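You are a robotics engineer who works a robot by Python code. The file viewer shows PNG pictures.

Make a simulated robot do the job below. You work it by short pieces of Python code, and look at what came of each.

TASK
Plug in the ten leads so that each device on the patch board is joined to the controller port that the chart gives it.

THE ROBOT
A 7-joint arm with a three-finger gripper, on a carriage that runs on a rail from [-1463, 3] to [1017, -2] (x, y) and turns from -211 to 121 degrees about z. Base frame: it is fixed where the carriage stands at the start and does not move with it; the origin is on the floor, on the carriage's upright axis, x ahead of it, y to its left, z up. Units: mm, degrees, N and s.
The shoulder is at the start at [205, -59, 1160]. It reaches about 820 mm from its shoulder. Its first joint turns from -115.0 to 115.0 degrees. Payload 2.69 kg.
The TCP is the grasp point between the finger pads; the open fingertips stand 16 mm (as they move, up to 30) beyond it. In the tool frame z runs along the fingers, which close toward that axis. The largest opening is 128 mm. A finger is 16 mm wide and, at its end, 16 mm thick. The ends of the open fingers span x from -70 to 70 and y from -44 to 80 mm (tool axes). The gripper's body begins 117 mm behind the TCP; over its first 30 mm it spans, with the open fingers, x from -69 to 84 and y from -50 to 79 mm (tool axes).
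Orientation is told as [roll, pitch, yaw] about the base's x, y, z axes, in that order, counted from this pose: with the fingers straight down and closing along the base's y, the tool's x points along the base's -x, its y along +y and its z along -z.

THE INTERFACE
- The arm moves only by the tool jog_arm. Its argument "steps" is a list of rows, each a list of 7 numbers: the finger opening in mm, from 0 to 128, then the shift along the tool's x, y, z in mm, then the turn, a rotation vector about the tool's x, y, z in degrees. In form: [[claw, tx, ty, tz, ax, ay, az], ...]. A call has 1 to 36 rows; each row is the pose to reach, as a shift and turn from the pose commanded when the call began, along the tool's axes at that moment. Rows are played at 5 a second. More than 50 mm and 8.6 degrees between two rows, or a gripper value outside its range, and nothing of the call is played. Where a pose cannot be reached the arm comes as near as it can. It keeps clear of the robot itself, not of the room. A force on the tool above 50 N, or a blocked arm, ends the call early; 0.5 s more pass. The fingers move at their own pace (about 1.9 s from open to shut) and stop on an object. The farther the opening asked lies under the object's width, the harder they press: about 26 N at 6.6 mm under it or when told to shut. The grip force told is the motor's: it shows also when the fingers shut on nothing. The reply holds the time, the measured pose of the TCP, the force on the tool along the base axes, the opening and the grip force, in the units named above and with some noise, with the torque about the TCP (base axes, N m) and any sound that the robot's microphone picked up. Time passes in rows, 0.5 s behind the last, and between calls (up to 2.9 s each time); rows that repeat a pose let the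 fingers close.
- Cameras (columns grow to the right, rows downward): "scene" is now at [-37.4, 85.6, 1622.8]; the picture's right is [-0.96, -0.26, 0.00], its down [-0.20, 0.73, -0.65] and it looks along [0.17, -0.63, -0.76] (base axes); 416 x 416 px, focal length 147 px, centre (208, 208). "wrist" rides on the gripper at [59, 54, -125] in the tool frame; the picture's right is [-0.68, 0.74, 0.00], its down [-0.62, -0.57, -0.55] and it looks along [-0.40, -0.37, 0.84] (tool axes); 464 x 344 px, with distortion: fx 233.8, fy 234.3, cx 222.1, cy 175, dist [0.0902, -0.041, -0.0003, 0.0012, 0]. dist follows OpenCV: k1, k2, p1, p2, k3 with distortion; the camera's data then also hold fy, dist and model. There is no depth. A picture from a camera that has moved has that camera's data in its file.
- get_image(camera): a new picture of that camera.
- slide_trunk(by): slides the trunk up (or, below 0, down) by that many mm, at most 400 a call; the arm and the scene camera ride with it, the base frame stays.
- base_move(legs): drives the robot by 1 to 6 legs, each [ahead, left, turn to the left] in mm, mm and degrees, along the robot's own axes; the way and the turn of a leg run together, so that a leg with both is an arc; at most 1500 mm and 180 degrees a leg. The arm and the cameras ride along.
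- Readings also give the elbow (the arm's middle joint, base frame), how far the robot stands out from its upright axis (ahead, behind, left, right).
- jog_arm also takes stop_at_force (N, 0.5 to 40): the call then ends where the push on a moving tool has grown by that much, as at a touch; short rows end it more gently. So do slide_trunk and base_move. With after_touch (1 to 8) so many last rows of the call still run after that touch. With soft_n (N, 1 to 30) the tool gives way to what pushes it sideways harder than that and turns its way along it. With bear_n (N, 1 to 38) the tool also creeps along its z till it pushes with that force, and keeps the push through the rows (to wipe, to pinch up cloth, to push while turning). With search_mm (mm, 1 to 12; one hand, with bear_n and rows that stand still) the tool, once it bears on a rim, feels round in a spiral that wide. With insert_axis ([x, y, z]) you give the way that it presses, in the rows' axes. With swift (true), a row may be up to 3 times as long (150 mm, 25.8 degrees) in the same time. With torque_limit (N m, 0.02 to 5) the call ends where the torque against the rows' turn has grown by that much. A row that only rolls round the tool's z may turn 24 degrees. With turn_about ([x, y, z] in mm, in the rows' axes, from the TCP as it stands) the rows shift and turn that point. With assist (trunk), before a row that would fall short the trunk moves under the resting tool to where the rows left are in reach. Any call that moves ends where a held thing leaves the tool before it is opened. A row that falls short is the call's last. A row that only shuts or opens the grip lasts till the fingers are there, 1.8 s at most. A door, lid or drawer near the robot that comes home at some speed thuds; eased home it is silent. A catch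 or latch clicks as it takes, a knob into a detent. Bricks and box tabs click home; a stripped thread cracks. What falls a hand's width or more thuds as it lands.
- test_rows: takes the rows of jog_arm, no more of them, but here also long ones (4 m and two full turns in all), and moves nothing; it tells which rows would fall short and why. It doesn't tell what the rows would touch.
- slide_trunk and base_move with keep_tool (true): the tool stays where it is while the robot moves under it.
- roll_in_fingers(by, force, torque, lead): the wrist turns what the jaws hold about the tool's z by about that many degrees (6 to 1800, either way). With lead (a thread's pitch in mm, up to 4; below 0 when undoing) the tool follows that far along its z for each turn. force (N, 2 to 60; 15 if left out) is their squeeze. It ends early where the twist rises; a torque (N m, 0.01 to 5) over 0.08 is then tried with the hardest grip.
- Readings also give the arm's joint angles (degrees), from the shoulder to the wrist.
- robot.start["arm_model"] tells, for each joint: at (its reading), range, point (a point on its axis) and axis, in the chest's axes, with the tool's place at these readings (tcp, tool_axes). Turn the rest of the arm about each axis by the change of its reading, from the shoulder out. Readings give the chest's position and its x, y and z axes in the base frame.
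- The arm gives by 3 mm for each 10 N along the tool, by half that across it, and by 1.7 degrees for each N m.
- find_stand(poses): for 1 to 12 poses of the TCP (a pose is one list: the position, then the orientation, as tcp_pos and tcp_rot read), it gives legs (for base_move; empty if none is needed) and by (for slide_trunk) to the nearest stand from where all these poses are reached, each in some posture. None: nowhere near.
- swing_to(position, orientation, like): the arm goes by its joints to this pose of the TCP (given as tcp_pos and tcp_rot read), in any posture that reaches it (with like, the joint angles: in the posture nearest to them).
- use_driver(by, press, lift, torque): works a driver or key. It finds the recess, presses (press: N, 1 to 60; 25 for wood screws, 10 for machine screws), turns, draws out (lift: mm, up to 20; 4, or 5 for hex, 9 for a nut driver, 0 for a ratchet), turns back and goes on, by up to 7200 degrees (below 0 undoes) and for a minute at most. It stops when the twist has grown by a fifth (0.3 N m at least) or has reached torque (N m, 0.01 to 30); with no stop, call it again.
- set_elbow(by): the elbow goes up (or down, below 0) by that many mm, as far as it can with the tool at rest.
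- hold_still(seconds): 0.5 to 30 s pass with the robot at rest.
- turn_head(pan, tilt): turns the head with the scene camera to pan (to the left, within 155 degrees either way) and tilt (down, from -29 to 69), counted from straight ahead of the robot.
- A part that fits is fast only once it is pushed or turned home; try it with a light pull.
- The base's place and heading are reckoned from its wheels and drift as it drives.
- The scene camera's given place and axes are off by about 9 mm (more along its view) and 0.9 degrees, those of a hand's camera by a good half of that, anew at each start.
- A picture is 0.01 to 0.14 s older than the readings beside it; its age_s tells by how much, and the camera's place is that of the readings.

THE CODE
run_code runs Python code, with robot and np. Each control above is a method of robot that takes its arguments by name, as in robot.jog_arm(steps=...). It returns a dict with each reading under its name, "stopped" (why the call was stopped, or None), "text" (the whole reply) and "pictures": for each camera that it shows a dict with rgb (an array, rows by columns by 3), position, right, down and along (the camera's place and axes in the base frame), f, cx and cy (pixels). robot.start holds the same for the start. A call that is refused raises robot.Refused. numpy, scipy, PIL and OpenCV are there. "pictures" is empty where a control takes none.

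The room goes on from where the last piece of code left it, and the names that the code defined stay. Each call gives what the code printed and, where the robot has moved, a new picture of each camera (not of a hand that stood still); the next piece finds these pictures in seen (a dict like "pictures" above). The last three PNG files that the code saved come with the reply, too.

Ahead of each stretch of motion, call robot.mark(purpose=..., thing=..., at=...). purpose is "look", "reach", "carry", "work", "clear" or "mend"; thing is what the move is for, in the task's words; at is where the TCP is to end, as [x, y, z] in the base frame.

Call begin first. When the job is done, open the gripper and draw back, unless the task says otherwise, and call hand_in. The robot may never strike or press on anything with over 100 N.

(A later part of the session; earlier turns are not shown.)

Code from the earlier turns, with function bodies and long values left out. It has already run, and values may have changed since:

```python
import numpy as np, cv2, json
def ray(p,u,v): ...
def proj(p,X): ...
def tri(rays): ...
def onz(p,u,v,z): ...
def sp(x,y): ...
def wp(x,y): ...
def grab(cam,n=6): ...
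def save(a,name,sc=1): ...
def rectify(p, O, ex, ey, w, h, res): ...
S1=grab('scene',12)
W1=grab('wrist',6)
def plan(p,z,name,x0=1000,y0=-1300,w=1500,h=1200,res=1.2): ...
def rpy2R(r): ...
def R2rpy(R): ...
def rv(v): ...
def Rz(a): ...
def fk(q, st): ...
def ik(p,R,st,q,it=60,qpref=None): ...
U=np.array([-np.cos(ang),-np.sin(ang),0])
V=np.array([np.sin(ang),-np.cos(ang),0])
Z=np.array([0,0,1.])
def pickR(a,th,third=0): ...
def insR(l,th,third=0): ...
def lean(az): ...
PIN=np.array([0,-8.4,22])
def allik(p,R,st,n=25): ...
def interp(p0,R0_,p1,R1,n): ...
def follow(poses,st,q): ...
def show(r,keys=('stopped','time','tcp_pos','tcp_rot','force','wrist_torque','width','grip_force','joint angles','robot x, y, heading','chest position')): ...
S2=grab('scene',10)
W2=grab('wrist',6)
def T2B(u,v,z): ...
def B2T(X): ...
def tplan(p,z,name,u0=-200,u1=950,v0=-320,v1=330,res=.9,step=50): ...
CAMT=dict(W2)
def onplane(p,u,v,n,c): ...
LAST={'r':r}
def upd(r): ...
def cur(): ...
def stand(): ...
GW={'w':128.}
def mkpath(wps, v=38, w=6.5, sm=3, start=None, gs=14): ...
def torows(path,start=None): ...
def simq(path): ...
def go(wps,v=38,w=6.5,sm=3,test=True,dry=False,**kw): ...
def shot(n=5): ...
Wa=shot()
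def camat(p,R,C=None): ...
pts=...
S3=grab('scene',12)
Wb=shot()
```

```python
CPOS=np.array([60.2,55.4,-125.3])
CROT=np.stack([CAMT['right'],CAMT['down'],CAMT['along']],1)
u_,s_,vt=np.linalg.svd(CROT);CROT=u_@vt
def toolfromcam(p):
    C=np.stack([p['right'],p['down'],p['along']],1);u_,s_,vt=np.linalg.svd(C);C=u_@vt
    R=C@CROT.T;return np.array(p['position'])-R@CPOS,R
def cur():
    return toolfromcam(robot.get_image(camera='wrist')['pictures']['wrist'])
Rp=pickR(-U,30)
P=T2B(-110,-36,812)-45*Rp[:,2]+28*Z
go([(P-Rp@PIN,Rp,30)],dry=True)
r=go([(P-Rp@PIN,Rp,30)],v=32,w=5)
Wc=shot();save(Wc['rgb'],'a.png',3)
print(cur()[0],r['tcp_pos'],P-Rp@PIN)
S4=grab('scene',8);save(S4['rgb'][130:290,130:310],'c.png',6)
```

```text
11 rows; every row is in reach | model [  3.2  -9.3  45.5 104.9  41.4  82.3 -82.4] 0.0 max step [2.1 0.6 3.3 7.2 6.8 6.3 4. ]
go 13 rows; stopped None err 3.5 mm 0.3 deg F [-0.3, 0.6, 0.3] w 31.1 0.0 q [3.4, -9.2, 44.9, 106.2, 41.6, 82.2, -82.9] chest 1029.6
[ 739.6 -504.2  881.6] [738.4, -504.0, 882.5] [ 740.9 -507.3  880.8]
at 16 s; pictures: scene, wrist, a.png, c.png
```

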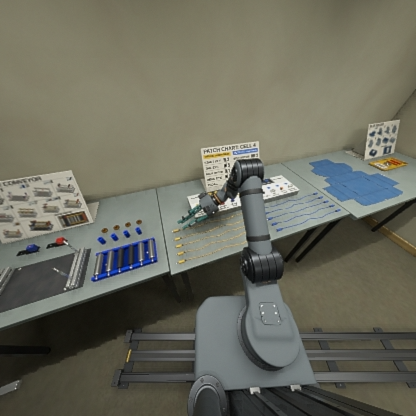

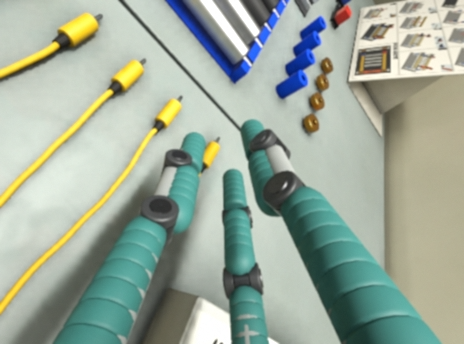

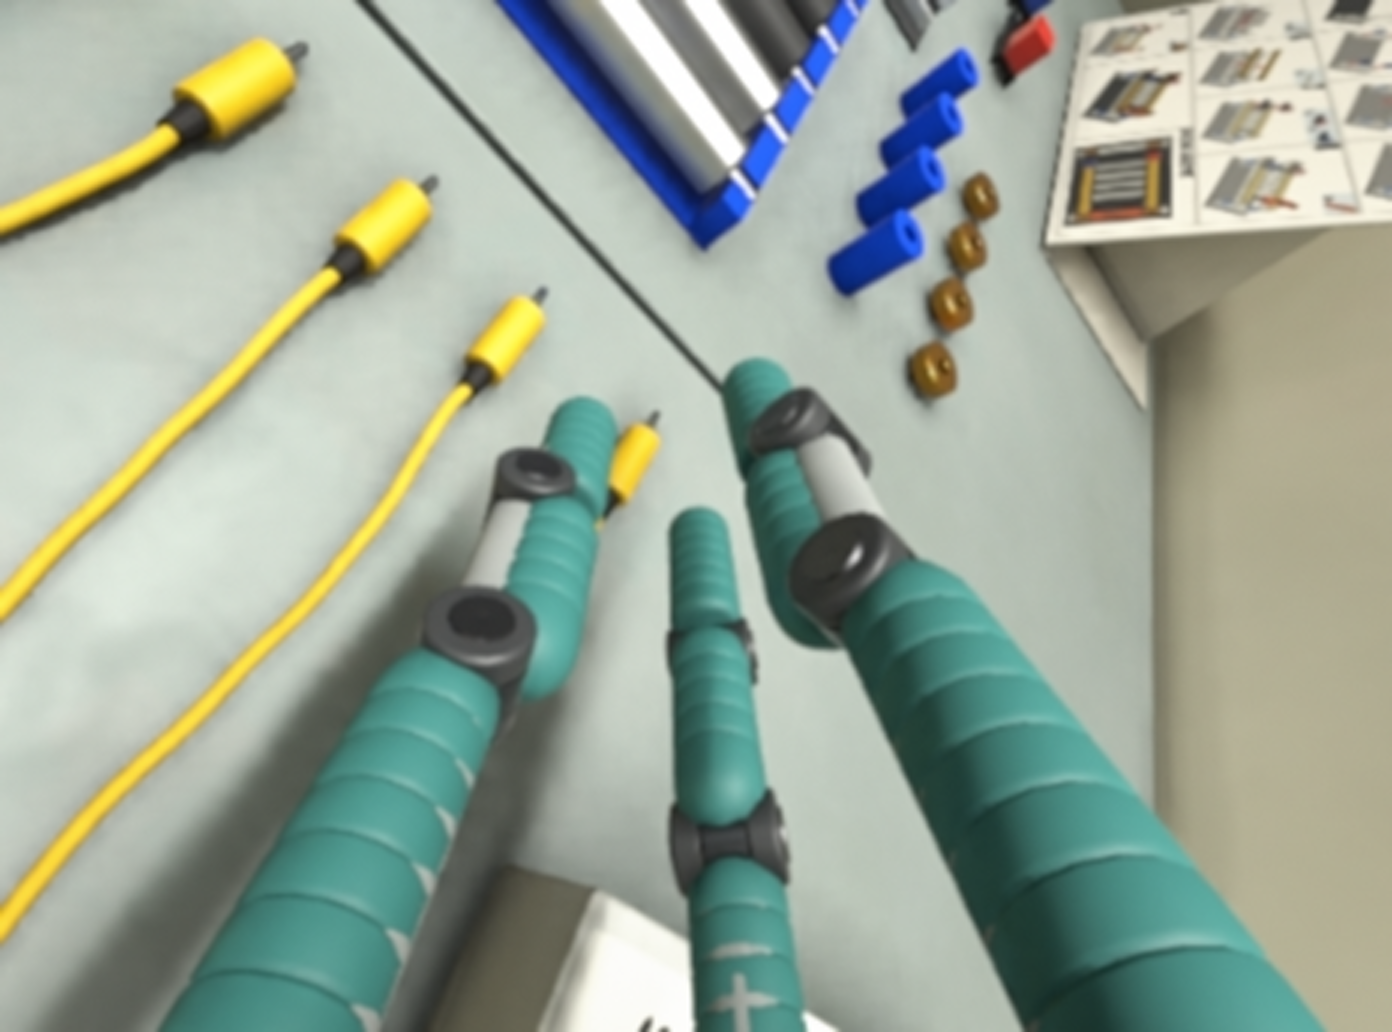

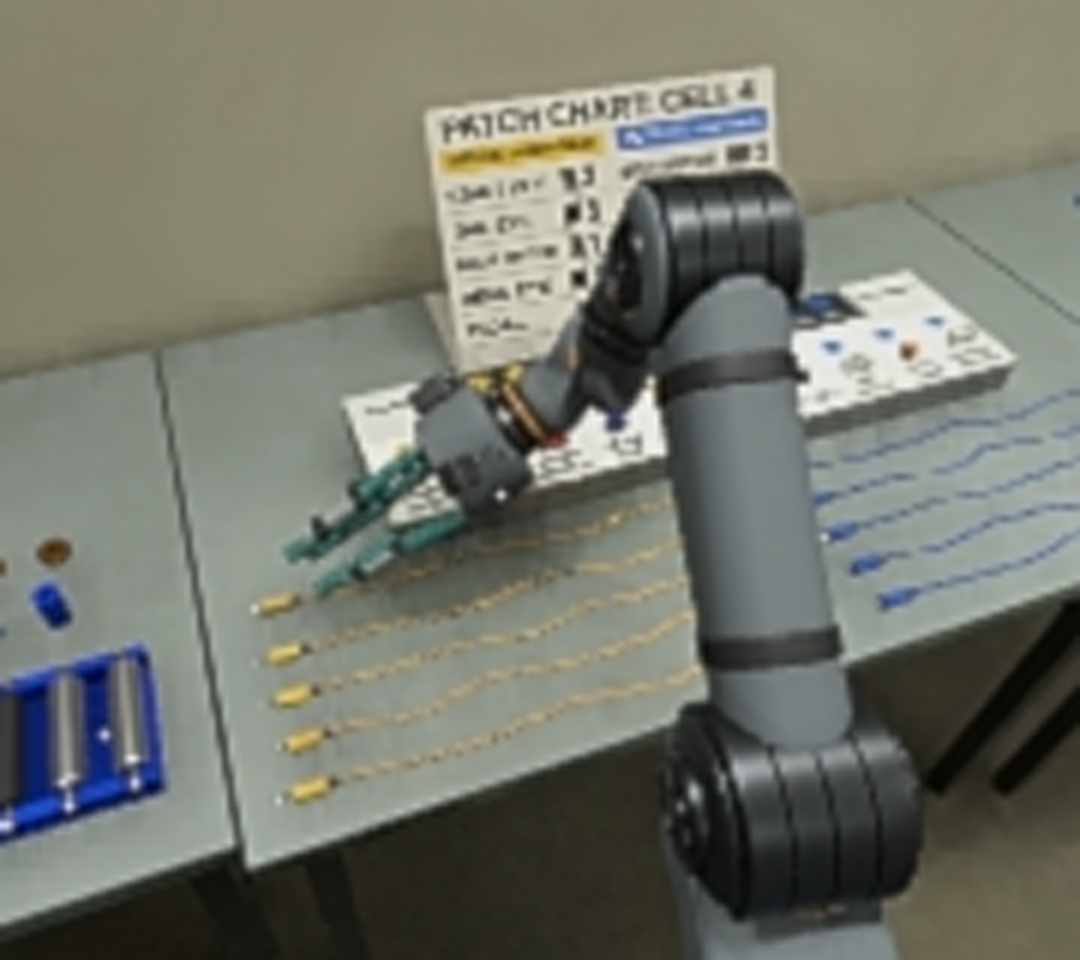

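```python
from scipy.optimize import least_squares
from scipy.ndimage import map_coordinates, gaussian_filter
from scipy.special import erf
INTR={k:W2[k] for k in ('f','fy','cx','cy','dist')}
def mkcam(pos,C):
    d=dict(INTR);d['position']=np.array(pos,float);d['right'],d['down'],d['along']=C[:,0],C[:,1],C[:,2];return d
def rays(p,uv):
    K=np.array([[p['f'],0,p['cx']],[0,p['fy'],p['cy']],[0,0,1.]])
    xy=cv2.undistortPoints(np.array(uv,float).reshape(-1,1,2),K,np.array(p['dist'],float))[:,0]
    d=np.array(p['along'])+xy[:,:1]*np.array(p['right'])+xy[:,1:]*np.array(p['down'])
    return d/np.linalg.norm(d,axis=1)[:,None]
def tipedge(img,c,rad,dirdeg,span=105):
    # sub-pixel outline of a teal fingertip round centre c
    pts=[]
    for a in np.radians(dirdeg+np.linspace(-span,span,25)):
        t=np.arange(rad*.5,rad*1.6+2,.1);x=c[0]+t*np.cos(a);y=c[1]+t*np.sin(a)
        pr=map_coordinates(img[...,0],[y,x],order=1)
        g=np.gradient(gaussian_filter(pr,5));i=np.argmax(g)
        if g[i]>.8 and 3<i<len(t)-4: pts.append((x[i],y[i]))
    return np.array(pts)
TIPS=[(W2,128,[(90,(975,240),13.5,-150),(-30,(340,394),13,-42),(210,(736,708),8.5,-92)]),
      (Wb,41,[(90,(773,374),10.5,-112),(-30,(562,424),11,-68),(210,(703,549),9,-92)]),
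      (Wc,31.1,[(90,(756,390),10.5,-105),(-30,(583,429),11,-72),(210,(698,535),9.3,-92)])]
ED=[]
vis=[]
for k,(p,w,L) in enumerate(TIPS):
    a=cv2.resize(np.clip(p['rgb'],0,255).astype(np.uint8),None,fx=3,fy=3,interpolation=cv2.INTER_CUBIC)
    for az,c,rad,dd in L:
        e=tipedge(p['rgb'],wp(*c),rad,dd,95);ED.append((k,w,az,e))
        for x,y in e: cv2.circle(a,(int(x*3+1.5),int(y*3+1.5)),1,(255,0,0),-1)
        vis.append(cv2.resize(a[c[1]-70:c[1]+70,c[0]-70:c[0]+70],None,fx=2,fy=2))
save(np.vstack([np.hstack(vis[i*3:i*3+3]) for i in range(3)]),'a.png')
def segdist(o,D,A,B):
    # distance from rays (o,D) to segment AB
    e=B-A;w=A-o
    ep=e-(D@e)[:,None]*D;wq=w-(D@w)[:,None]*D
    t=np.clip(-(ep*wq).sum(1)/(ep*ep).sum(1),0,1)
    return np.linalg.norm(wq+t[:,None]*ep,axis=1)
def fres(cam,zs,rad,dd):
    out=[]
    for k,w,az,e in ED:
        d=w/2+8+dd[k];A=np.array([d*np.cos(np.radians(az)),d*np.sin(np.radians(az)),zs[k]])
        out.append(segdist(cam['position'],rays(cam,e),A,A-[0,0,15])-rad)
    return np.concatenate(out)
def f(x): return fres(mkcam(x[:3],CROT),[8,x[3],x[4]],x[5],[0,x[6],x[6]])
o=least_squares(f,np.r_[CPOS,22,22,8,0],loss='soft_l1',f_scale=.2);np.set_printoptions(precision=2);print(o.x,np.std(o.fun))
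```

```text
[  59.29   50.66 -125.61   22.71   22.49    7.9    -0.2 ] 0.9048201828647717
at 16 s; pictures: a.png
```

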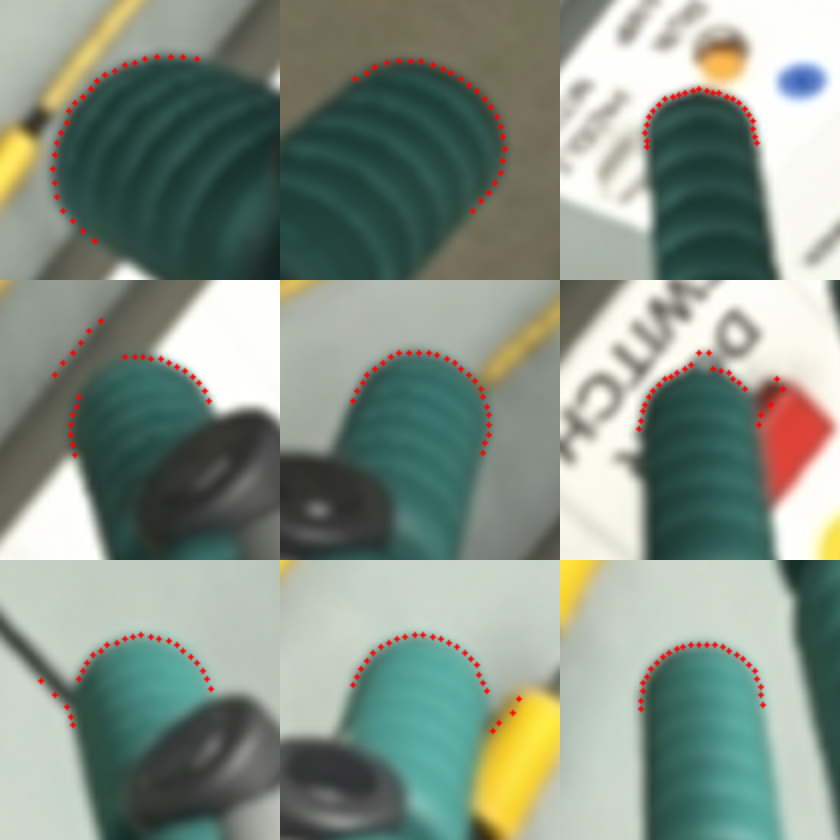

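```python
CAL={'pos':o.x[:3].copy(),'rot':np.zeros(3)}
def fixcam(p,cal=None,dT=None):
    cal=cal or CAL
    t,R=toolfromcam(p.get('raw',p))
    if dT is not None:
        t=Rz(dT[2])@t+np.array([dT[0],dT[1],0]);R=Rz(dT[2])@R
    d=mkcam(t+R@cal['pos'],R@rv(cal['rot'])@CROT);d['rgb']=p['rgb'];d['raw']=p.get('raw',p);d['tool']=(t,R);return d
NOM={}
for i in range(5):
    NOM['D%d'%(i+1)]=(43+72*i,87);NOM['D%d'%(i+6)]=(412+72*i,87)
    NOM['IN%d'%(i+1)]=(149+46*i,164);NOM['OUT%d'%(i+1)]=(410+46*i,164)
def isblue(n): return n.startswith('OUT') or (n[0]=='D' and int(n[1:])>5)
def sockfind(c,X,blue,half=24,res=.4):
    a=rectify(c,X-half*U+half*V,U,-V,2*half,2*half,res)
    col=(a[...,2]-a[...,0]) if blue else ((a[...,0]+a[...,1])/2-a[...,2])
    if blue: col=a[...,2]-a[...,1]
    top=np.percentile(col,93)
    if top<25: return None,a
    m=(col>top*.5).astype(np.uint8)
    n,lab,st_,cen=cv2.connectedComponentsWithStats(m)
    j=[i for i in range(1,n) if st_[i,4]*res*res>120]
    if not j: return None,a
    j=min(j,key=lambda i:np.linalg.norm(cen[i]-half/res))
    cs=max(cv2.findContours((lab==j).astype(np.uint8),0,1)[0],key=len)[:,0].astype(float)
    oo=least_squares(lambda x:np.linalg.norm(cs-x[:2],axis=1)-x[2],np.r_[cen[j],10/res],loss='cauchy',f_scale=1)
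    c0=oo.x[:2];q=np.mean(np.abs(oo.fun)*res<.8)
    # dark hole
    g=gaussian_filter(a[...,2] if blue else a[...,:2].mean(2),1);yy,xx=np.mgrid[:g.shape[0],:g.shape[1]];rr=np.hypot(xx-c0[0],yy-c0[1])*res
    base=np.median(g[(rr>5)&(rr<7)]);wt=np.clip(base-g,0,None)*(rr<5);wt=np.clip(wt-.35*wt.max(),0,None)
    c1=np.array([(wt*xx).sum(),(wt*yy).sum()])/max(wt.sum(),1e-6)
    f=lambda cc:X+(cc[0]*res-half)*U+(half-cc[1]*res)*V
    return dict(ring=f(c0),hole=f(c1),rad=oo.x[2]*res,q=q),a
OBS=[];vis=[]
for k,p in enumerate([W1,W2,Wa,Wb]):
    c=fixcam(p)
    for n,(u,v) in NOM.items():
        X=T2B(u,v,846);uv=proj(c,X)[0]
        if not(8<uv[0]<456 and 8<uv[1]<336) or (X-c['position'])@c['along']<.5*np.linalg.norm(X-c['position']): continue
        d,a=sockfind(c,X,isblue(n))
        if d and d['q']>.85 and 8<d['rad']<14:
            print(k,n,B2T(d['ring'])[:2],B2T(d['hole'])[:2],round(d['rad'],1),round(d['q'],2));OBS.append((p,k,n,proj(c,(d['ring']+d['hole'])/2)[0]));vis.append(a)
while len(vis)%8: vis.append(vis[0]*0)
save(np.vstack([np.hstack(vis[i:i+8]) for i in range(0,len(vis),8)]),'a.png')
```

```text
0 IN3 [244.69 168.12] [244.55 168.79] 12.8 0.89
0 IN4 [290.45 168.8 ] [290.72 169.42] 12.7 0.86
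1 D6 [417.31  86.96] [417.38  87.43] 10.4 1.0
1 OUT1 [414.22 163.84] [414.35 164.44] 12.2 1.0
1 D7 [489.39  87.  ] [489.83  87.49] 10.4 1.0
1 OUT2 [460.42 163.79] [460.52 164.46] 12.3 1.0
1 D3 [190.81  87.34] [190.78  87.65] 10.8 1.0
1 D8 [561.49  86.92] [562.25  87.7 ] 10.5 1.0
1 OUT3 [506.38 163.63] [506.77 164.5 ] 12.4 0.98
1 D9 [633.76  86.85] [633.78  86.83] 10.5 1.0
1 OUT4 [552.26 163.58] [553.07 164.33] 12.5 1.0
1 OUT5 [598.45 163.78] [598.73 163.89] 12.7 1.0
2 D6 [416.43  88.6 ] [416.42  88.96] 10.5 1.0
2 OUT1 [413.19 165.03] [413.44 165.59] 12.1 1.0
2 D7 [488.5   88.34] [488.85  89.08] 10.5 1.0
2 OUT2 [459.29 164.91] [459.33 165.4 ] 12.1 0.99
2 D8 [560.63  88.25] [561.12  88.79] 10.4 1.0
2 OUT3 [505.17 164.93] [505.54 165.48] 12.3 0.98
2 D9 [633.    88.26] [633.05  88.55] 10.3 1.0
2 OUT4 [551.21 164.84] [551.32 165.12] 12.5 0.9
2 D5 [334.02  88.63] [334.23  89.14] 10.6 1.0
2 OUT5 [597.34 164.69] [597.87 165.55] 12.6 0.87
3 D1 [48.97 90.28] [48.75 90.47] 10.7 1.0
3 IN2 [202.5 167.9] [202.33 168.21] 11.5 1.0
3 D3 [193.21  90.64] [193.24  90.8 ] 10.8 1.0
3 IN3 [248.67 168.01] [248.6  168.35] 11.5 1.0
3 D5 [338.12  90.85] [338.38  91.19] 10.6 1.0
at 16 s; pictures: a.png
```

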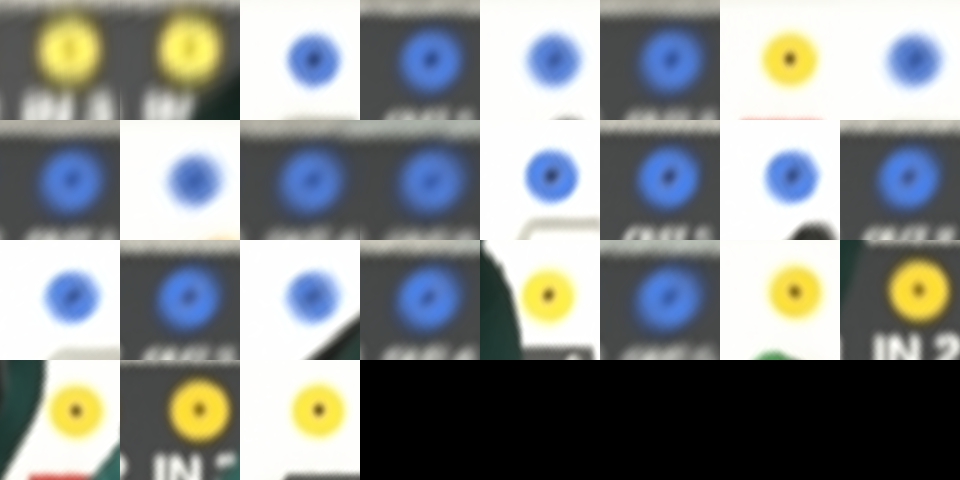

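```python
GRID={}
for i in range(5):
    GRID['D%d'%(i+1)]=(-41-72*(4-i),0);GRID['D%d'%(i+6)]=(41+72*i,0)
    GRID['IN%d'%(i+1)]=(-38-46*(4-i),76.7);GRID['OUT%d'%(i+1)]=(38+46*i,76.7)
BD=np.array([376,88,846,0.,76.7])
def sock(n,bd=None):
    bd=BD if bd is None else bd;g=GRID[n];gv=bd[4] if g[1] else 0;c,s_=np.cos(np.radians(bd[3])),np.sin(np.radians(bd[3]))
    return T2B(bd[0]+c*g[0]-s_*gv,bd[1]+s_*g[0]+c*gv,bd[2])
def baf(x):
    cal={'pos':x[:3],'rot':x[3:6]};bd=x[6:11];out=[]
    cs={}
    for p,k,n,uv in OBS:
        if k not in cs: cs[k]=fixcam(p,cal,x[11:14] if k==0 else None)
        out.append((proj(cs[k],sock(n,bd))[0]-uv)/.3)
    out.append(fres(mkcam(x[:3],rv(x[3:6])@CROT),[8,x[14],x[15]],x[16],[0,x[17],x[17]])/.6)
    out.append(x[3:6]/.5);out.append(x[11:14]/[5,5,.5]);out.append([x[17]/.5])
    return np.concatenate(out)
x0=np.r_[CAL['pos'],0,0,0,BD,0,0,0,22.6,22.5,7.9,0]
ob=least_squares(baf,x0,loss='soft_l1');print(ob.x);print((ob.fun[:2*len(OBS)]*.3).round(2))
CAL={'pos':ob.x[:3].copy(),'rot':ob.x[3:6].copy()};BD=ob.x[6:11].copy();X_BA=ob.x.copy()
c=fixcam(Wc);tplan(c,806,'a.png',u0=-170,u1=-50,v0=-190,v1=-10,res=.2,step=10)
```

```text
[  58.74   50.57 -124.96   -0.15   -0.04    0.45  377.97   88.66  845.28   -0.5    76.85    0.84   -1.69   -0.06   22.8    22.3     8.     -0.34]
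[ 0.03  0.1  -0.04 -0.06  0.3   0.1   0.17  0.08  0.36  0.01  0.25  0.03 -0.32  0.51  0.37 -0.04  0.3   0.02  0.47  0.1   0.35  0.03  0.36  0.09 -0.6  -0.02
 -0.61  0.06 -0.37 -0.06 -0.46  0.1  -0.18 -0.01 -0.39  0.1  -0.09  0.04 -0.29  0.19 -1.05  0.1  -0.2   0.1   0.29 -0.02  0.31 -0.43  0.34 -0.38  0.32 -0.52
  0.54 -0.96]
at 16 s; pictures: a.png
```

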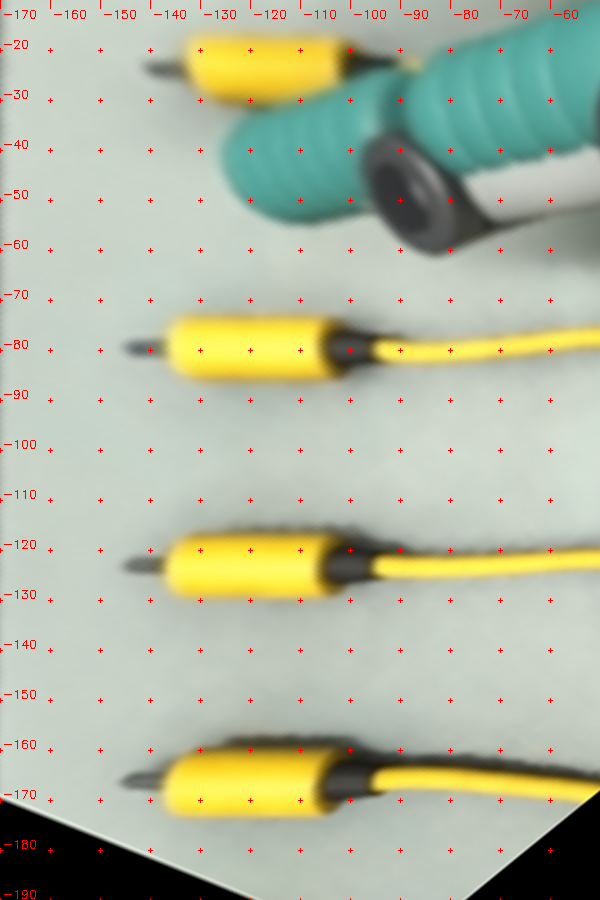

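```python
def basis(a):
    a=a/np.linalg.norm(a);b=np.cross(a,[0,0,1.]) if abs(a[2])<.9 else np.cross(a,[1.,0,0]);b/=np.linalg.norm(b);return a,b,np.cross(a,b)
TH=np.linspace(0,2*np.pi,28,endpoint=False)
def hull(c,P,a,s0,r0,s1,r1):
    a,b,d=basis(a);ring=np.cos(TH)[:,None]*b+np.sin(TH)[:,None]*d
    uv=proj(c,np.r_[P+s0*a+r0*ring,P+s1*a+r1*ring])
    return uv[cv2.convexHull(uv.astype(np.float32),returnPoints=False)[:,0]]
def soft(h,pix,sig):
    e=np.roll(h,-1,0)-h;L=np.linalg.norm(e,axis=1);ok=L>1e-4;n=np.stack([e[:,1],-e[:,0]],1)[ok]/L[ok,None];h=h[ok]
    if ((h.mean(0)-h)*n).sum(1).mean()>0: n=-n
    sd=(pix@n.T-(h*n).sum(1)).max(1)
    return .5-.5*erf(sd/sig/1.414)
DIM={'R':6.4,'L':29.,'K':8.5,'P':13.}
def colmap(img,blue):
    img=img.astype(float)
    return (img[...,2]-img[...,1]) if blue else (np.minimum(img[...,0],img[...,1]*1.1)-img[...,2])
def tealmask(img,grow=1):
    img=gaussian_filter(img.astype(float),(.5,.5,0));r_,g,b=img[...,0],img[...,1],img[...,2]
    m=((g-r_)>.2*g+2)&((b-r_)>.12*g)&(b<g*1.12)
    m=cv2.morphologyEx(m.astype(np.uint8),cv2.MORPH_OPEN,np.ones((3,3),np.uint8))
    return cv2.dilate(m,cv2.getStructuringElement(cv2.MORPH_ELLIPSE,(2*grow+1,2*grow+1)))>0
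def prep(c,P,a,blue,dim=None,pad=5,excl=None):
    dim=dim or DIM
    h=hull(c,P,a,0,dim['R'],dim['L'],dim['R']);x0,y0=np.floor(h.min(0)-pad-2).astype(int);x1,y1=np.ceil(h.max(0)+pad+2).astype(int)
    yy,xx=np.mgrid[max(0,y0):min(344,y1),max(0,x0):min(464,x1)];pix=np.stack([xx.ravel(),yy.ravel()],1).astype(float)
    ok=(soft(h,pix,pad)>.16)&~tealmask(c['rgb'],2)[yy,xx].ravel()
    ok&=soft(hull(c,P,a,-dim['K']+1,3,-40,5),pix,1)<.1
    if excl is not None: ok&=~excl[yy,xx].ravel()
    val=colmap(c['rgb'],blue)[yy,xx].ravel()[ok];pix=pix[ok]
    top=np.percentile(val,88);bg=np.percentile(val,20)
    return pix,np.clip((val-bg)/(top-bg),-.1,1.05)
def pres(c,P,a,pix,val,dim=None,sig=1.):
    dim=dim or DIM
    m=soft(hull(c,P,a,0,dim['R'],dim['L'],dim['R']),pix,sig)
    vd=P-c['position'];vd/=np.linalg.norm(vd);w=np.ones(len(pix))
    if vd@a>0:
        k=soft(hull(c,P,a,0,3.8,-dim['K'],2.6),pix,sig);rear=soft(hull(c,P,a,0,dim['R'],.01,dim['R']),pix,sig)
        m=m*(1-k)*(1-.35*rear)
    else:
        k=soft(hull(c,P,a,dim['L'],2,dim['L']+dim['P'],2),pix,sig);fr=soft(hull(c,P,a,dim['L'],dim['R'],dim['L']+.01,dim['R']),pix,sig)
        m=m*(1-k)*(1-.5*fr)
    return m-val
def draw(c,plugs=(),pts=(),box=None,sc=6):
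    img=np.clip(c['rgb'],0,255).astype(np.uint8)
    x0,y0,x1,y1=box if box else (0,0,464,344)
    x0=max(0,x0);y0=max(0,y0)
    a_=cv2.resize(img[y0:y1,x0:x1],None,fx=sc,fy=sc,interpolation=cv2.INTER_CUBIC)
    f=lambda h:np.round((h-[x0,y0]+.5)*sc-.5).astype(np.int32)
    for P,a in plugs:
        for sg in [(0,DIM['R'],DIM['L'],DIM['R']),(0,3.8,-DIM['K'],2.6),(DIM['L'],2,DIM['L']+DIM['P'],2)]:
            cv2.polylines(a_,[f(hull(c,P,a,*sg))],True,(255,0,0),1)
    for X in pts: cv2.drawMarker(a_,tuple(int(t) for t in f(proj(c,X))[0]),(255,0,255),0,9)
    return a_
def adir(yaw): return U*np.cos(np.radians(yaw))+V*np.sin(np.radians(yaw))
cams={'W1':fixcam(W1,None,X_BA[11:14]),'W2':fixcam(W2),'Wa':fixcam(Wa),'Wb':fixcam(Wb),'Wc':fixcam(Wc)}
items=[((-103,-80,180),['W1','Wc']),((-103,-123,180),['W1','Wc']),((-103,-166,180),['W1','Wc']),((310,-82,0),['W2','Wb']),((310,-125,0),['W2','Wa','Wb'])]
x=np.r_[805,6.4,29,np.ravel([i[0] for i in items])]
for it in range(3):
    D=[[prep(cams[n],T2B(*x[3+3*j:5+3*j],x[0]),adir(x[5+3*j]),False,pad=6 if it==0 else 4) for n in ns] for j,(_,ns) in enumerate(items)]
    def f(x):
        dim=dict(DIM,R=x[1],L=x[2])
        return np.concatenate([pres(cams[n],T2B(*x[3+3*j:5+3*j],x[0]),adir(x[5+3*j]),*D[j][i],dim,sig=2 if it==0 else 1) for j,(_,ns) in enumerate(items) for i,n in enumerate(ns)])
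    x=least_squares(f,x,diff_step=None,x_scale=1,loss='soft_l1',f_scale=.3).x;print(x)
DIM['R'],DIM['L']=x[1],x[2];ZP=x[0]
pl=[(T2B(*x[3+3*j:5+3*j],x[0]),adir(x[5+3*j])) for j in range(5)]
save(draw(cams['Wc'],pl[:3],box=(40,0,240,180)),'a.png');save(draw(cams['Wb'],pl[3:],box=(0,120,130,240),sc=8),'b.png')
```

```text
[ 809.66    6.05   28.34  -99.34  -79.97  180.02  -99.91 -122.59  180.19 -100.46 -165.13  180.33  311.45  -82.95   -0.18  310.79 -125.72   -0.37]
[ 809.3     6.03   27.99 -100.16  -79.96  179.9  -100.64 -122.67  180.13 -101.08 -165.28  180.22  312.13  -82.92   -0.23  311.32 -125.64   -0.71]
[ 809.3     6.03   27.99 -100.16  -79.97  179.9  -100.65 -122.67  180.14 -101.08 -165.28  180.22  312.13  -82.92   -0.23  311.32 -125.64   -0.71]
at 16 s; pictures: a.png, b.png
```

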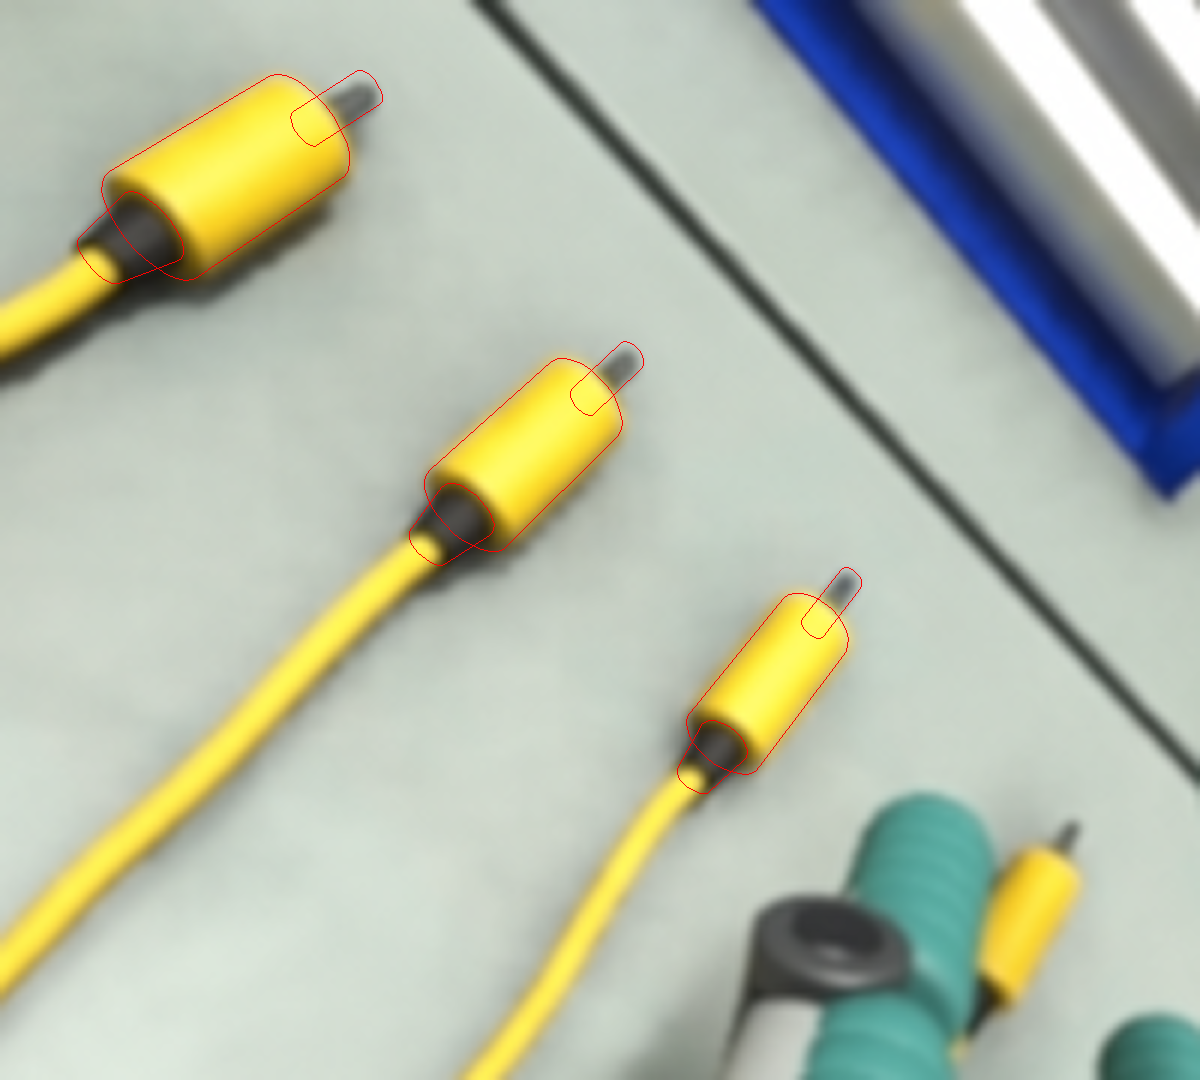

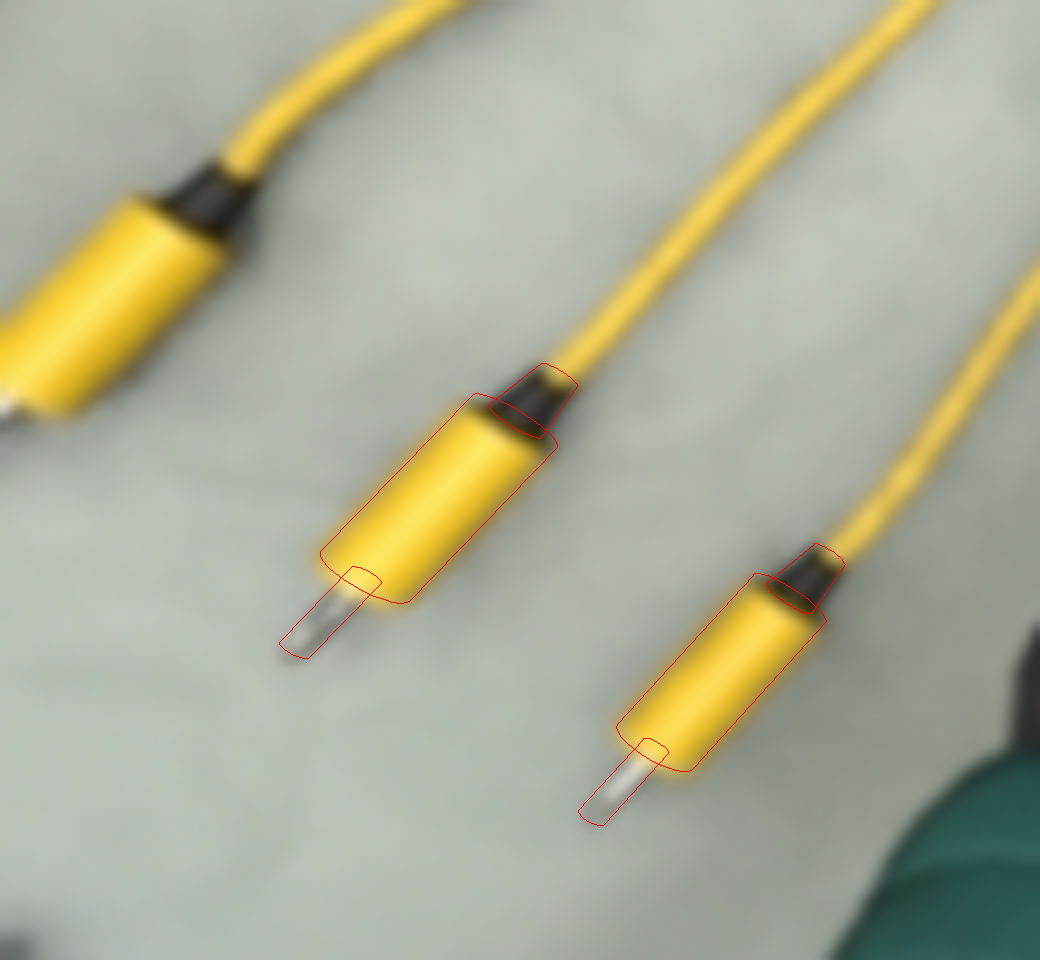

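```python
def fitlying(c,u,v,yaw,blue,z=None,excl=None):
    z=ZP if z is None else z;x=np.array([u,v,yaw],float)
    for pad,sig in ((9,2.5),(5,1.3),(4,1.)):
        D=prep(c,T2B(x[0],x[1],z),adir(x[2]),blue,pad=pad,excl=excl)
        o_=least_squares(lambda x:pres(c,T2B(x[0],x[1],z),adir(x[2]),*D,sig=sig),x,loss='soft_l1',f_scale=.3);x=o_.x
    return x,float(np.std(o_.fun))
print(fitlying(cams['Wc'],-97,-26,180,False),fitlying(cams['W1'],-97,-26,180,False),fitlying(cams['Wb'],312,-42,0,False),fitlying(cams['W2'],312,-42,0,False))
def er(az): return np.array([np.cos(np.radians(az)),np.sin(np.radians(az)),0])
EZ=np.array([0,0,1.])
def handlines(w):
    L=[];d=w/2+8
    for az in (90,-30,210):
        e,t=er(az),er(az+90)
        L.append([e*d+22*EZ,e*(d+3)-15*EZ,e*(d+4)-55*EZ,e*50-125*EZ])
        for z in (-117,-160): L.append([e*30+t*14+z*EZ,e*79+t*14+z*EZ,e*79-t*14+z*EZ,e*30-t*14+z*EZ])
    for z in (-117,-180): L.append([er(a)*50+z*EZ for a in range(0,361,20)])
    L.append([-117*EZ,-280*EZ])
    return [np.array(l) for l in L]
def overlay(S,pose,w,sc=14,half=42):
    p,R=pose;c0=proj(S,p-100*R[:,2])[0].astype(int);x0,y0=c0-half
    a=cv2.resize(np.clip(S['rgb'][y0:y0+2*half,x0:x0+2*half]**.8*3.2,0,255).astype(np.uint8),None,fx=sc,fy=sc,interpolation=cv2.INTER_CUBIC);b=a.copy()
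    for l in handlines(w): cv2.polylines(b,[((proj(S,p+l@R.T)-[x0,y0]+.5)*sc).astype(np.int32)],False,(255,0,0),1)
    return np.hstack([a,b])
save(overlay(S4,cams['Wc']['tool'],31,9),'a.png');save(overlay(S3,cams['Wa']['tool'],128,9),'b.png')
```

```text
(array([-96.57, -26.09, 177.52]), 0.06804759913251172) (array([-96.11, -26.59, 181.88]), 0.10458812518562373) (array([303.76, -59.06,   1.65]), 0.2950964803729511) (array([314.25, -36.33,  -1.22]), 0.06311740613521892)
at 16 s; pictures: a.png, b.png
```

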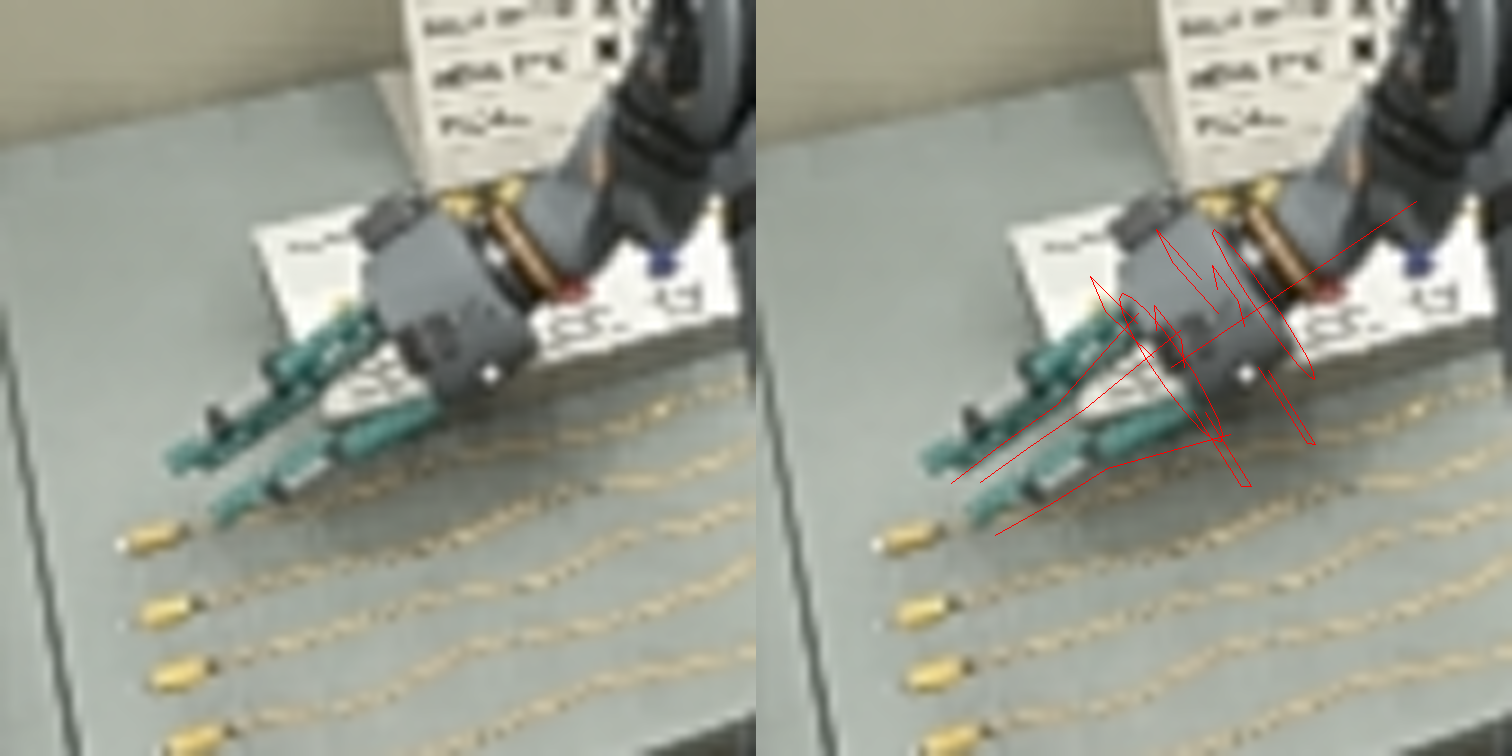

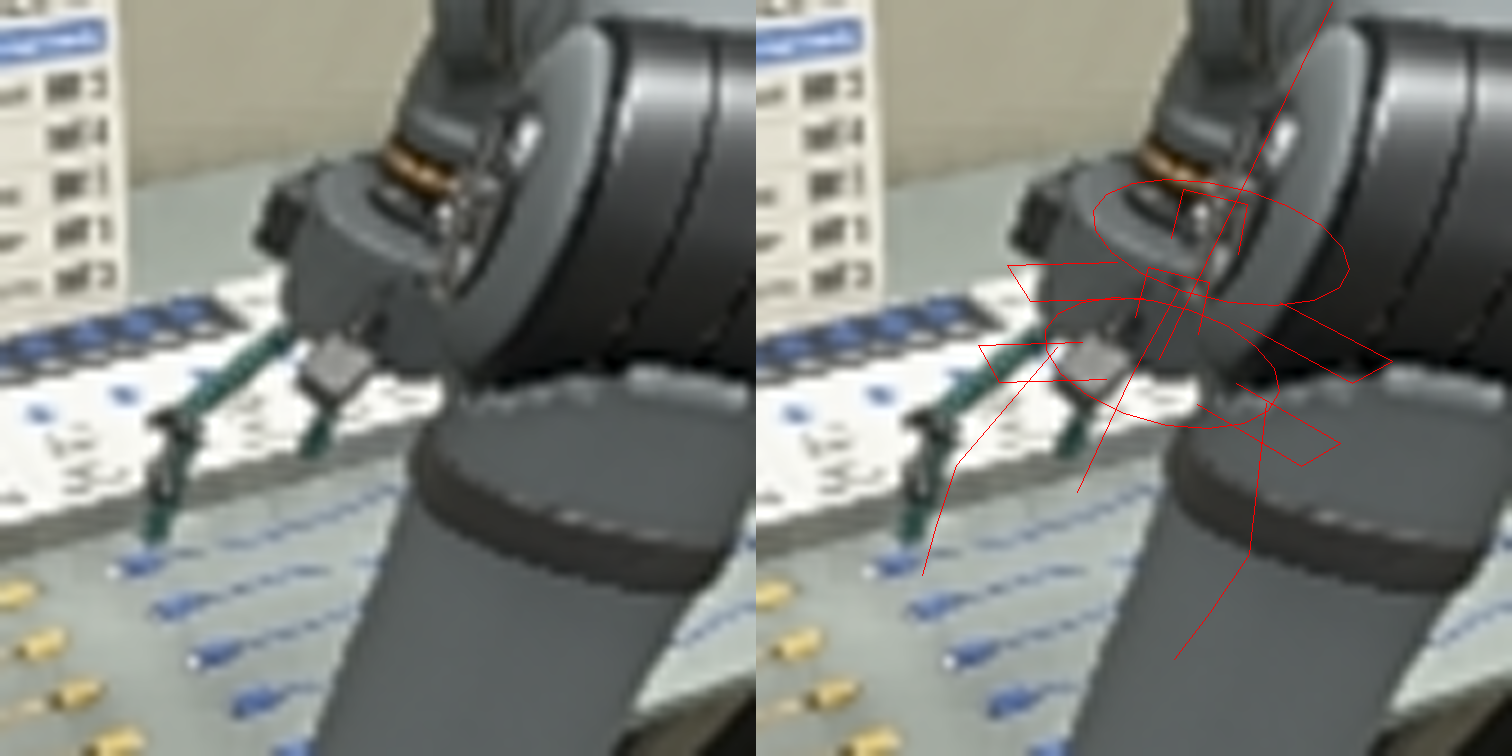

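```python
def ztip(w): return 22.3+(min(w,45)-31)*.05
def pinch(w): return np.array([0,-(w/2+8)/2,ztip(w)])
def cam(n=5):
    p=shot(n);c=fixcam(p);return c
ZT=ZP-6
u,v,yaw=-96.5,-26.2,179
a=adir(yaw);Rp=pickR(a,33)
G=T2B(u,v,ZT+8)+5*a
robot.mark(purpose='reach',thing='left plug of the first yellow lead',at=list(G-Rp@pinch(28)))
r=go([(G+16*Z-Rp@pinch(28),Rp,28)],v=20,w=3)
c=cam();x,e=fitlying(c,u,v,yaw,False);print(x,e)
t,R=c['tool'];print('pinch at',B2T(t+R@pinch(28)))
save(draw(c,[(T2B(x[0],x[1],ZP),adir(x[2]))],box=(140,90,320,240)),'a.png')
```

```text
go 6 rows; stopped None err 3.1 mm 0.5 deg F [0.4, 0.0, -0.4] w 28.9 0.0 q [-1.1, -9.3, 48.8, 105.5, 48.6, 74.8, -82.1] chest 1029.6
[-95.74 -29.32 170.16] 0.1743419545158199
pinch at [-101.63  -24.86  824.51]
at 18 s; pictures: scene, wrist, a.png
```

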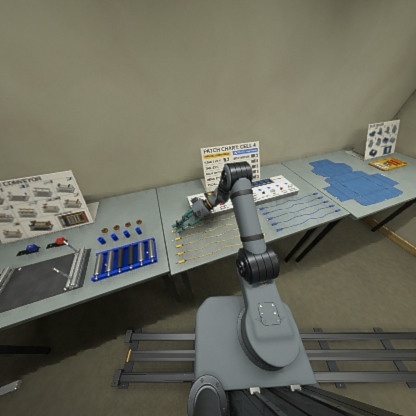

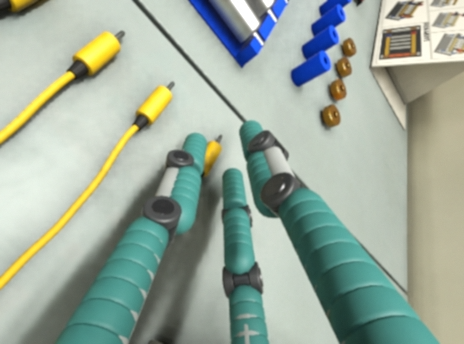

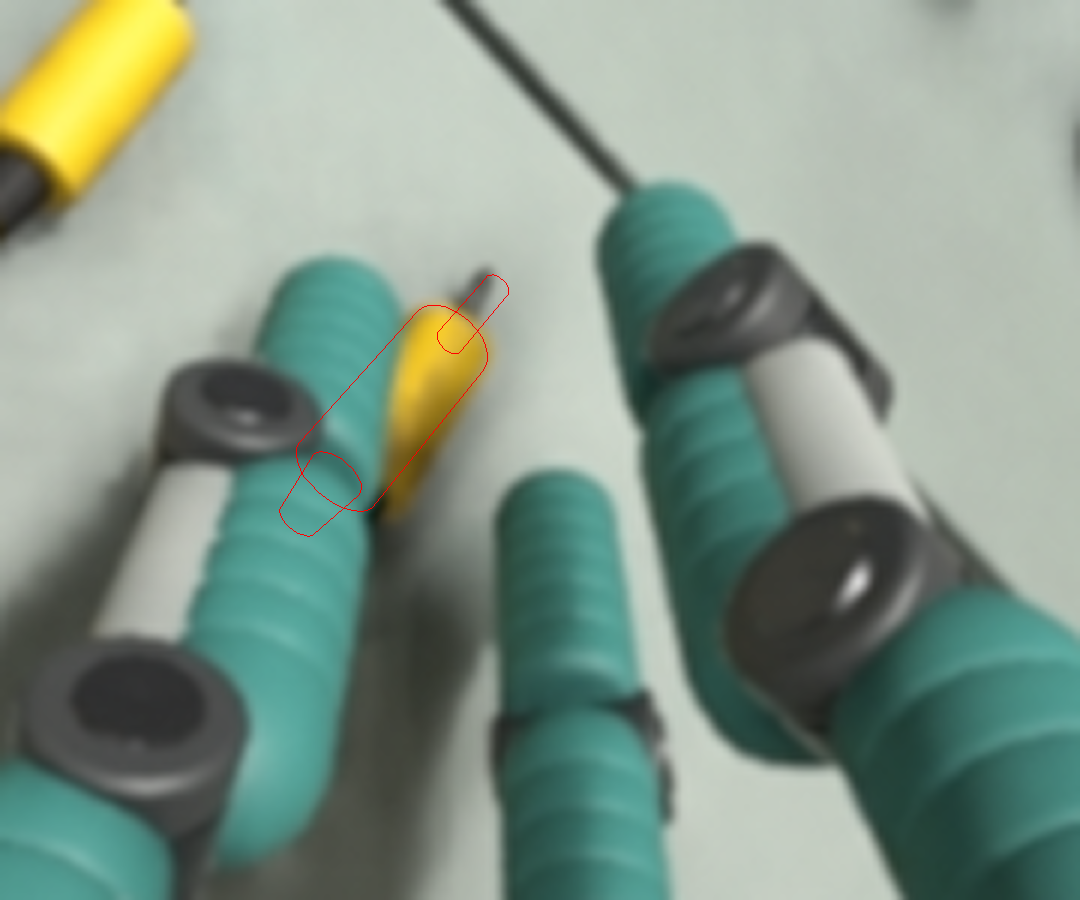

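```python
def colmap(img,blue):
    img=img.astype(float);c_=(img[...,2]-img[...,1]) if blue else (np.minimum(img[...,0],img[...,1]*1.15)-img[...,2])
    return 200*c_/(img.max(2)+40)
Wd=c
for nm,cc in (('Wc',cams['Wc']),('Wd',Wd)):
    print(nm,[fitlying(cc,*g,False)[0] for g in [(-96.5,-26.2,179),(-100,-80,180),(-100.6,-122.7,180)]])
print(LAST['r']['tcp_pos'],cur()[0],fk(LAST['r']['joint angles'],stand())[0],G+16*Z-Rp@pinch(28))
x,e=fitlying(Wd,u,v,yaw,False)
save(draw(Wd,[(T2B(x[0],x[1],ZP),adir(x[2])),(T2B(u,v,ZP),adir(yaw))],box=(140,90,320,240)),'a.png')
```

```text
Wc [array([-96.41, -25.88, 178.49]), array([-99.53, -79.97, 180.04]), array([-100.06, -122.51,  180.13])]
Wd [array([-96.05, -25.59, 177.99]), array([-99.46, -79.09, 179.88]), array([ -99.91, -121.41,  180.14])]
[775.0, -504.6, 846.9] [ 775.4  -506.66  845.71] [ 774.94 -504.82  846.92] [ 775.03 -505.5   848.58]
at 18 s; pictures: a.png
```

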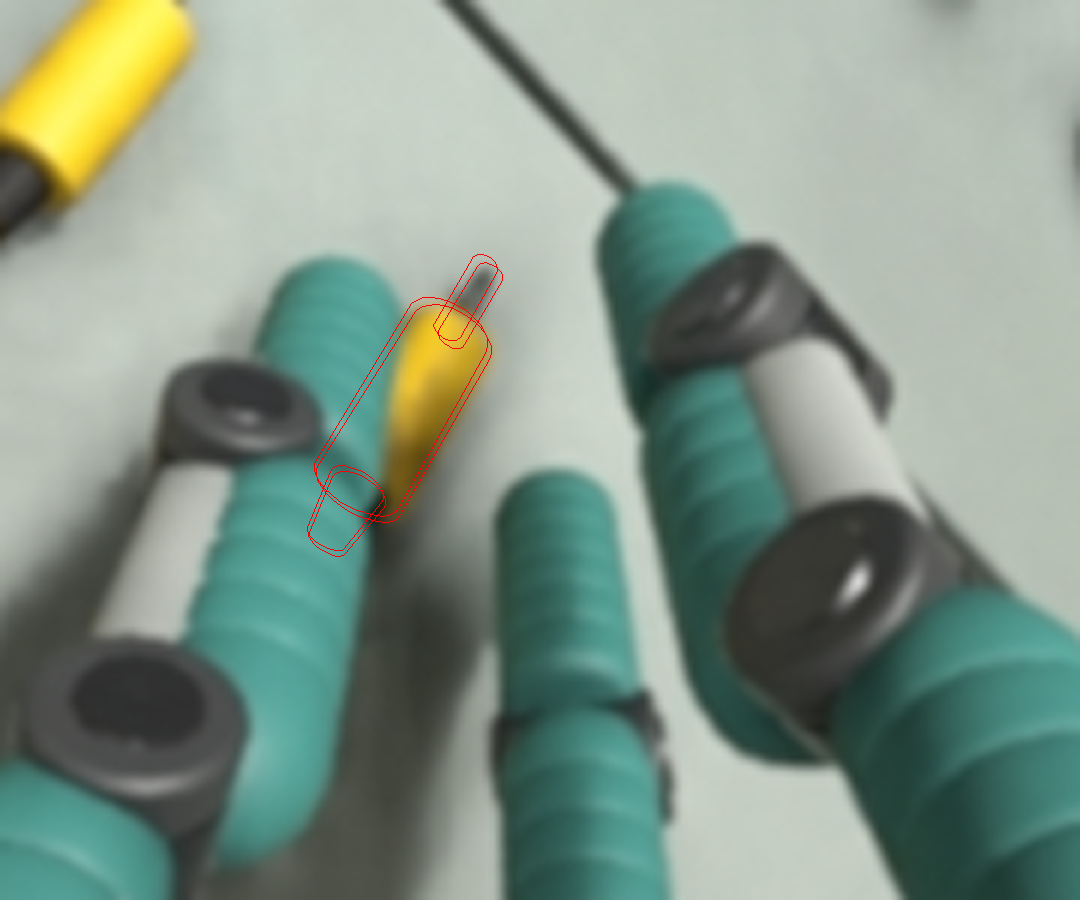

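```python
def rel(ds,ws,**kw):
    # rows as base-frame shifts from the commanded pose, no turn
    R=cur()[1];ws=ws if hasattr(ws,'__len__') else [ws]*len(ds)
    rows=[[float(w)]+[float(t) for t in R.T@np.array(d,float)]+[0,0,0] for d,w in zip(ds,ws)]
    r=upd(robot.jog_arm(steps=rows,**kw));GW['w']=ws[-1]
    print('rel',len(rows),'stopped',r['stopped'],'F',r['force'],'T',r['wrist_torque'],'w',r['width'],r['grip_force'],{k:r[k] for k in r if k not in KNOWN})
    return r
KNOWN=set(LAST['r'].keys())
dl=(x[0]-5+101.63)*U+(x[1]+24.86)*V
ds=[dl*min(1,k/3)-Z*z for k,z in enumerate([3,6,8.5,10,11.5,13,14.5,16,17.5],1)]
r=rel(ds,28,stop_at_force=3)
print(r['text'])
c=cam();t,R=c['tool'];print('pinch at',B2T(t+R@pinch(28.9)))
x,e=fitlying(c,u,v,yaw,False);print(x,e)
save(draw(c,[(T2B(x[0],x[1],ZP),adir(x[2]))],box=(140,90,320,240)),'a.png')
```

```text
rel 9 stopped stopped in row 9: the force on the tool changed by as much as was asked; the commanded pose now lies on the row's line, as far along as the tool got F [0.0, 0.5, 1.5] T [0.0, 0.0, 0.01] w 28.9 0.0 {'stopped in row 9': "the force on the tool changed by as much as was asked; the commanded pose now lies on the row's line, as far along as the tool got"}
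time: 20.5
tcp_pos: [773.2, -504.8, 831.2]
tcp_rot: [57.4, 0.0, -71.3]
force: [0.0, 0.5, 1.5]
wrist_torque: [0.0, 0.0, 0.01]
width: 28.9
grip_force: 0.0
joint angles: [-1.0, -9.1, 51.0, 105.5, 49.8, 73.9, -84.3]
elbow: [525.1, -459.1, 1184.1]
joints allow a turn about the tool's z of: [250.0, -90.0]
trunk travel left (down, up): [-646.0, 344.0]
robot x, y, heading: [460.2, 2.2, -87.9]
stands out: [638.0, 218.0, 772.0, 2135.0]
chest position: [459.6, 0.2, 1029.6]
chest axes: [[0.0388, -0.9992, 0.0], [0.9992, 0.0388, 0.0], [0.0, 0.0, 1.0]]
head pan, tilt: [-2.0, 45.1]
stopped in row 9: the force on the tool changed by as much as was asked; the commanded pose now lies on the row's line, as far along as the tool got
pinch at [-99.65 -27.15 809.1 ]
[-94.93 -26.67 177.73] 0.08434419179783617
at 20 s; pictures: scene, wrist, a.png
```

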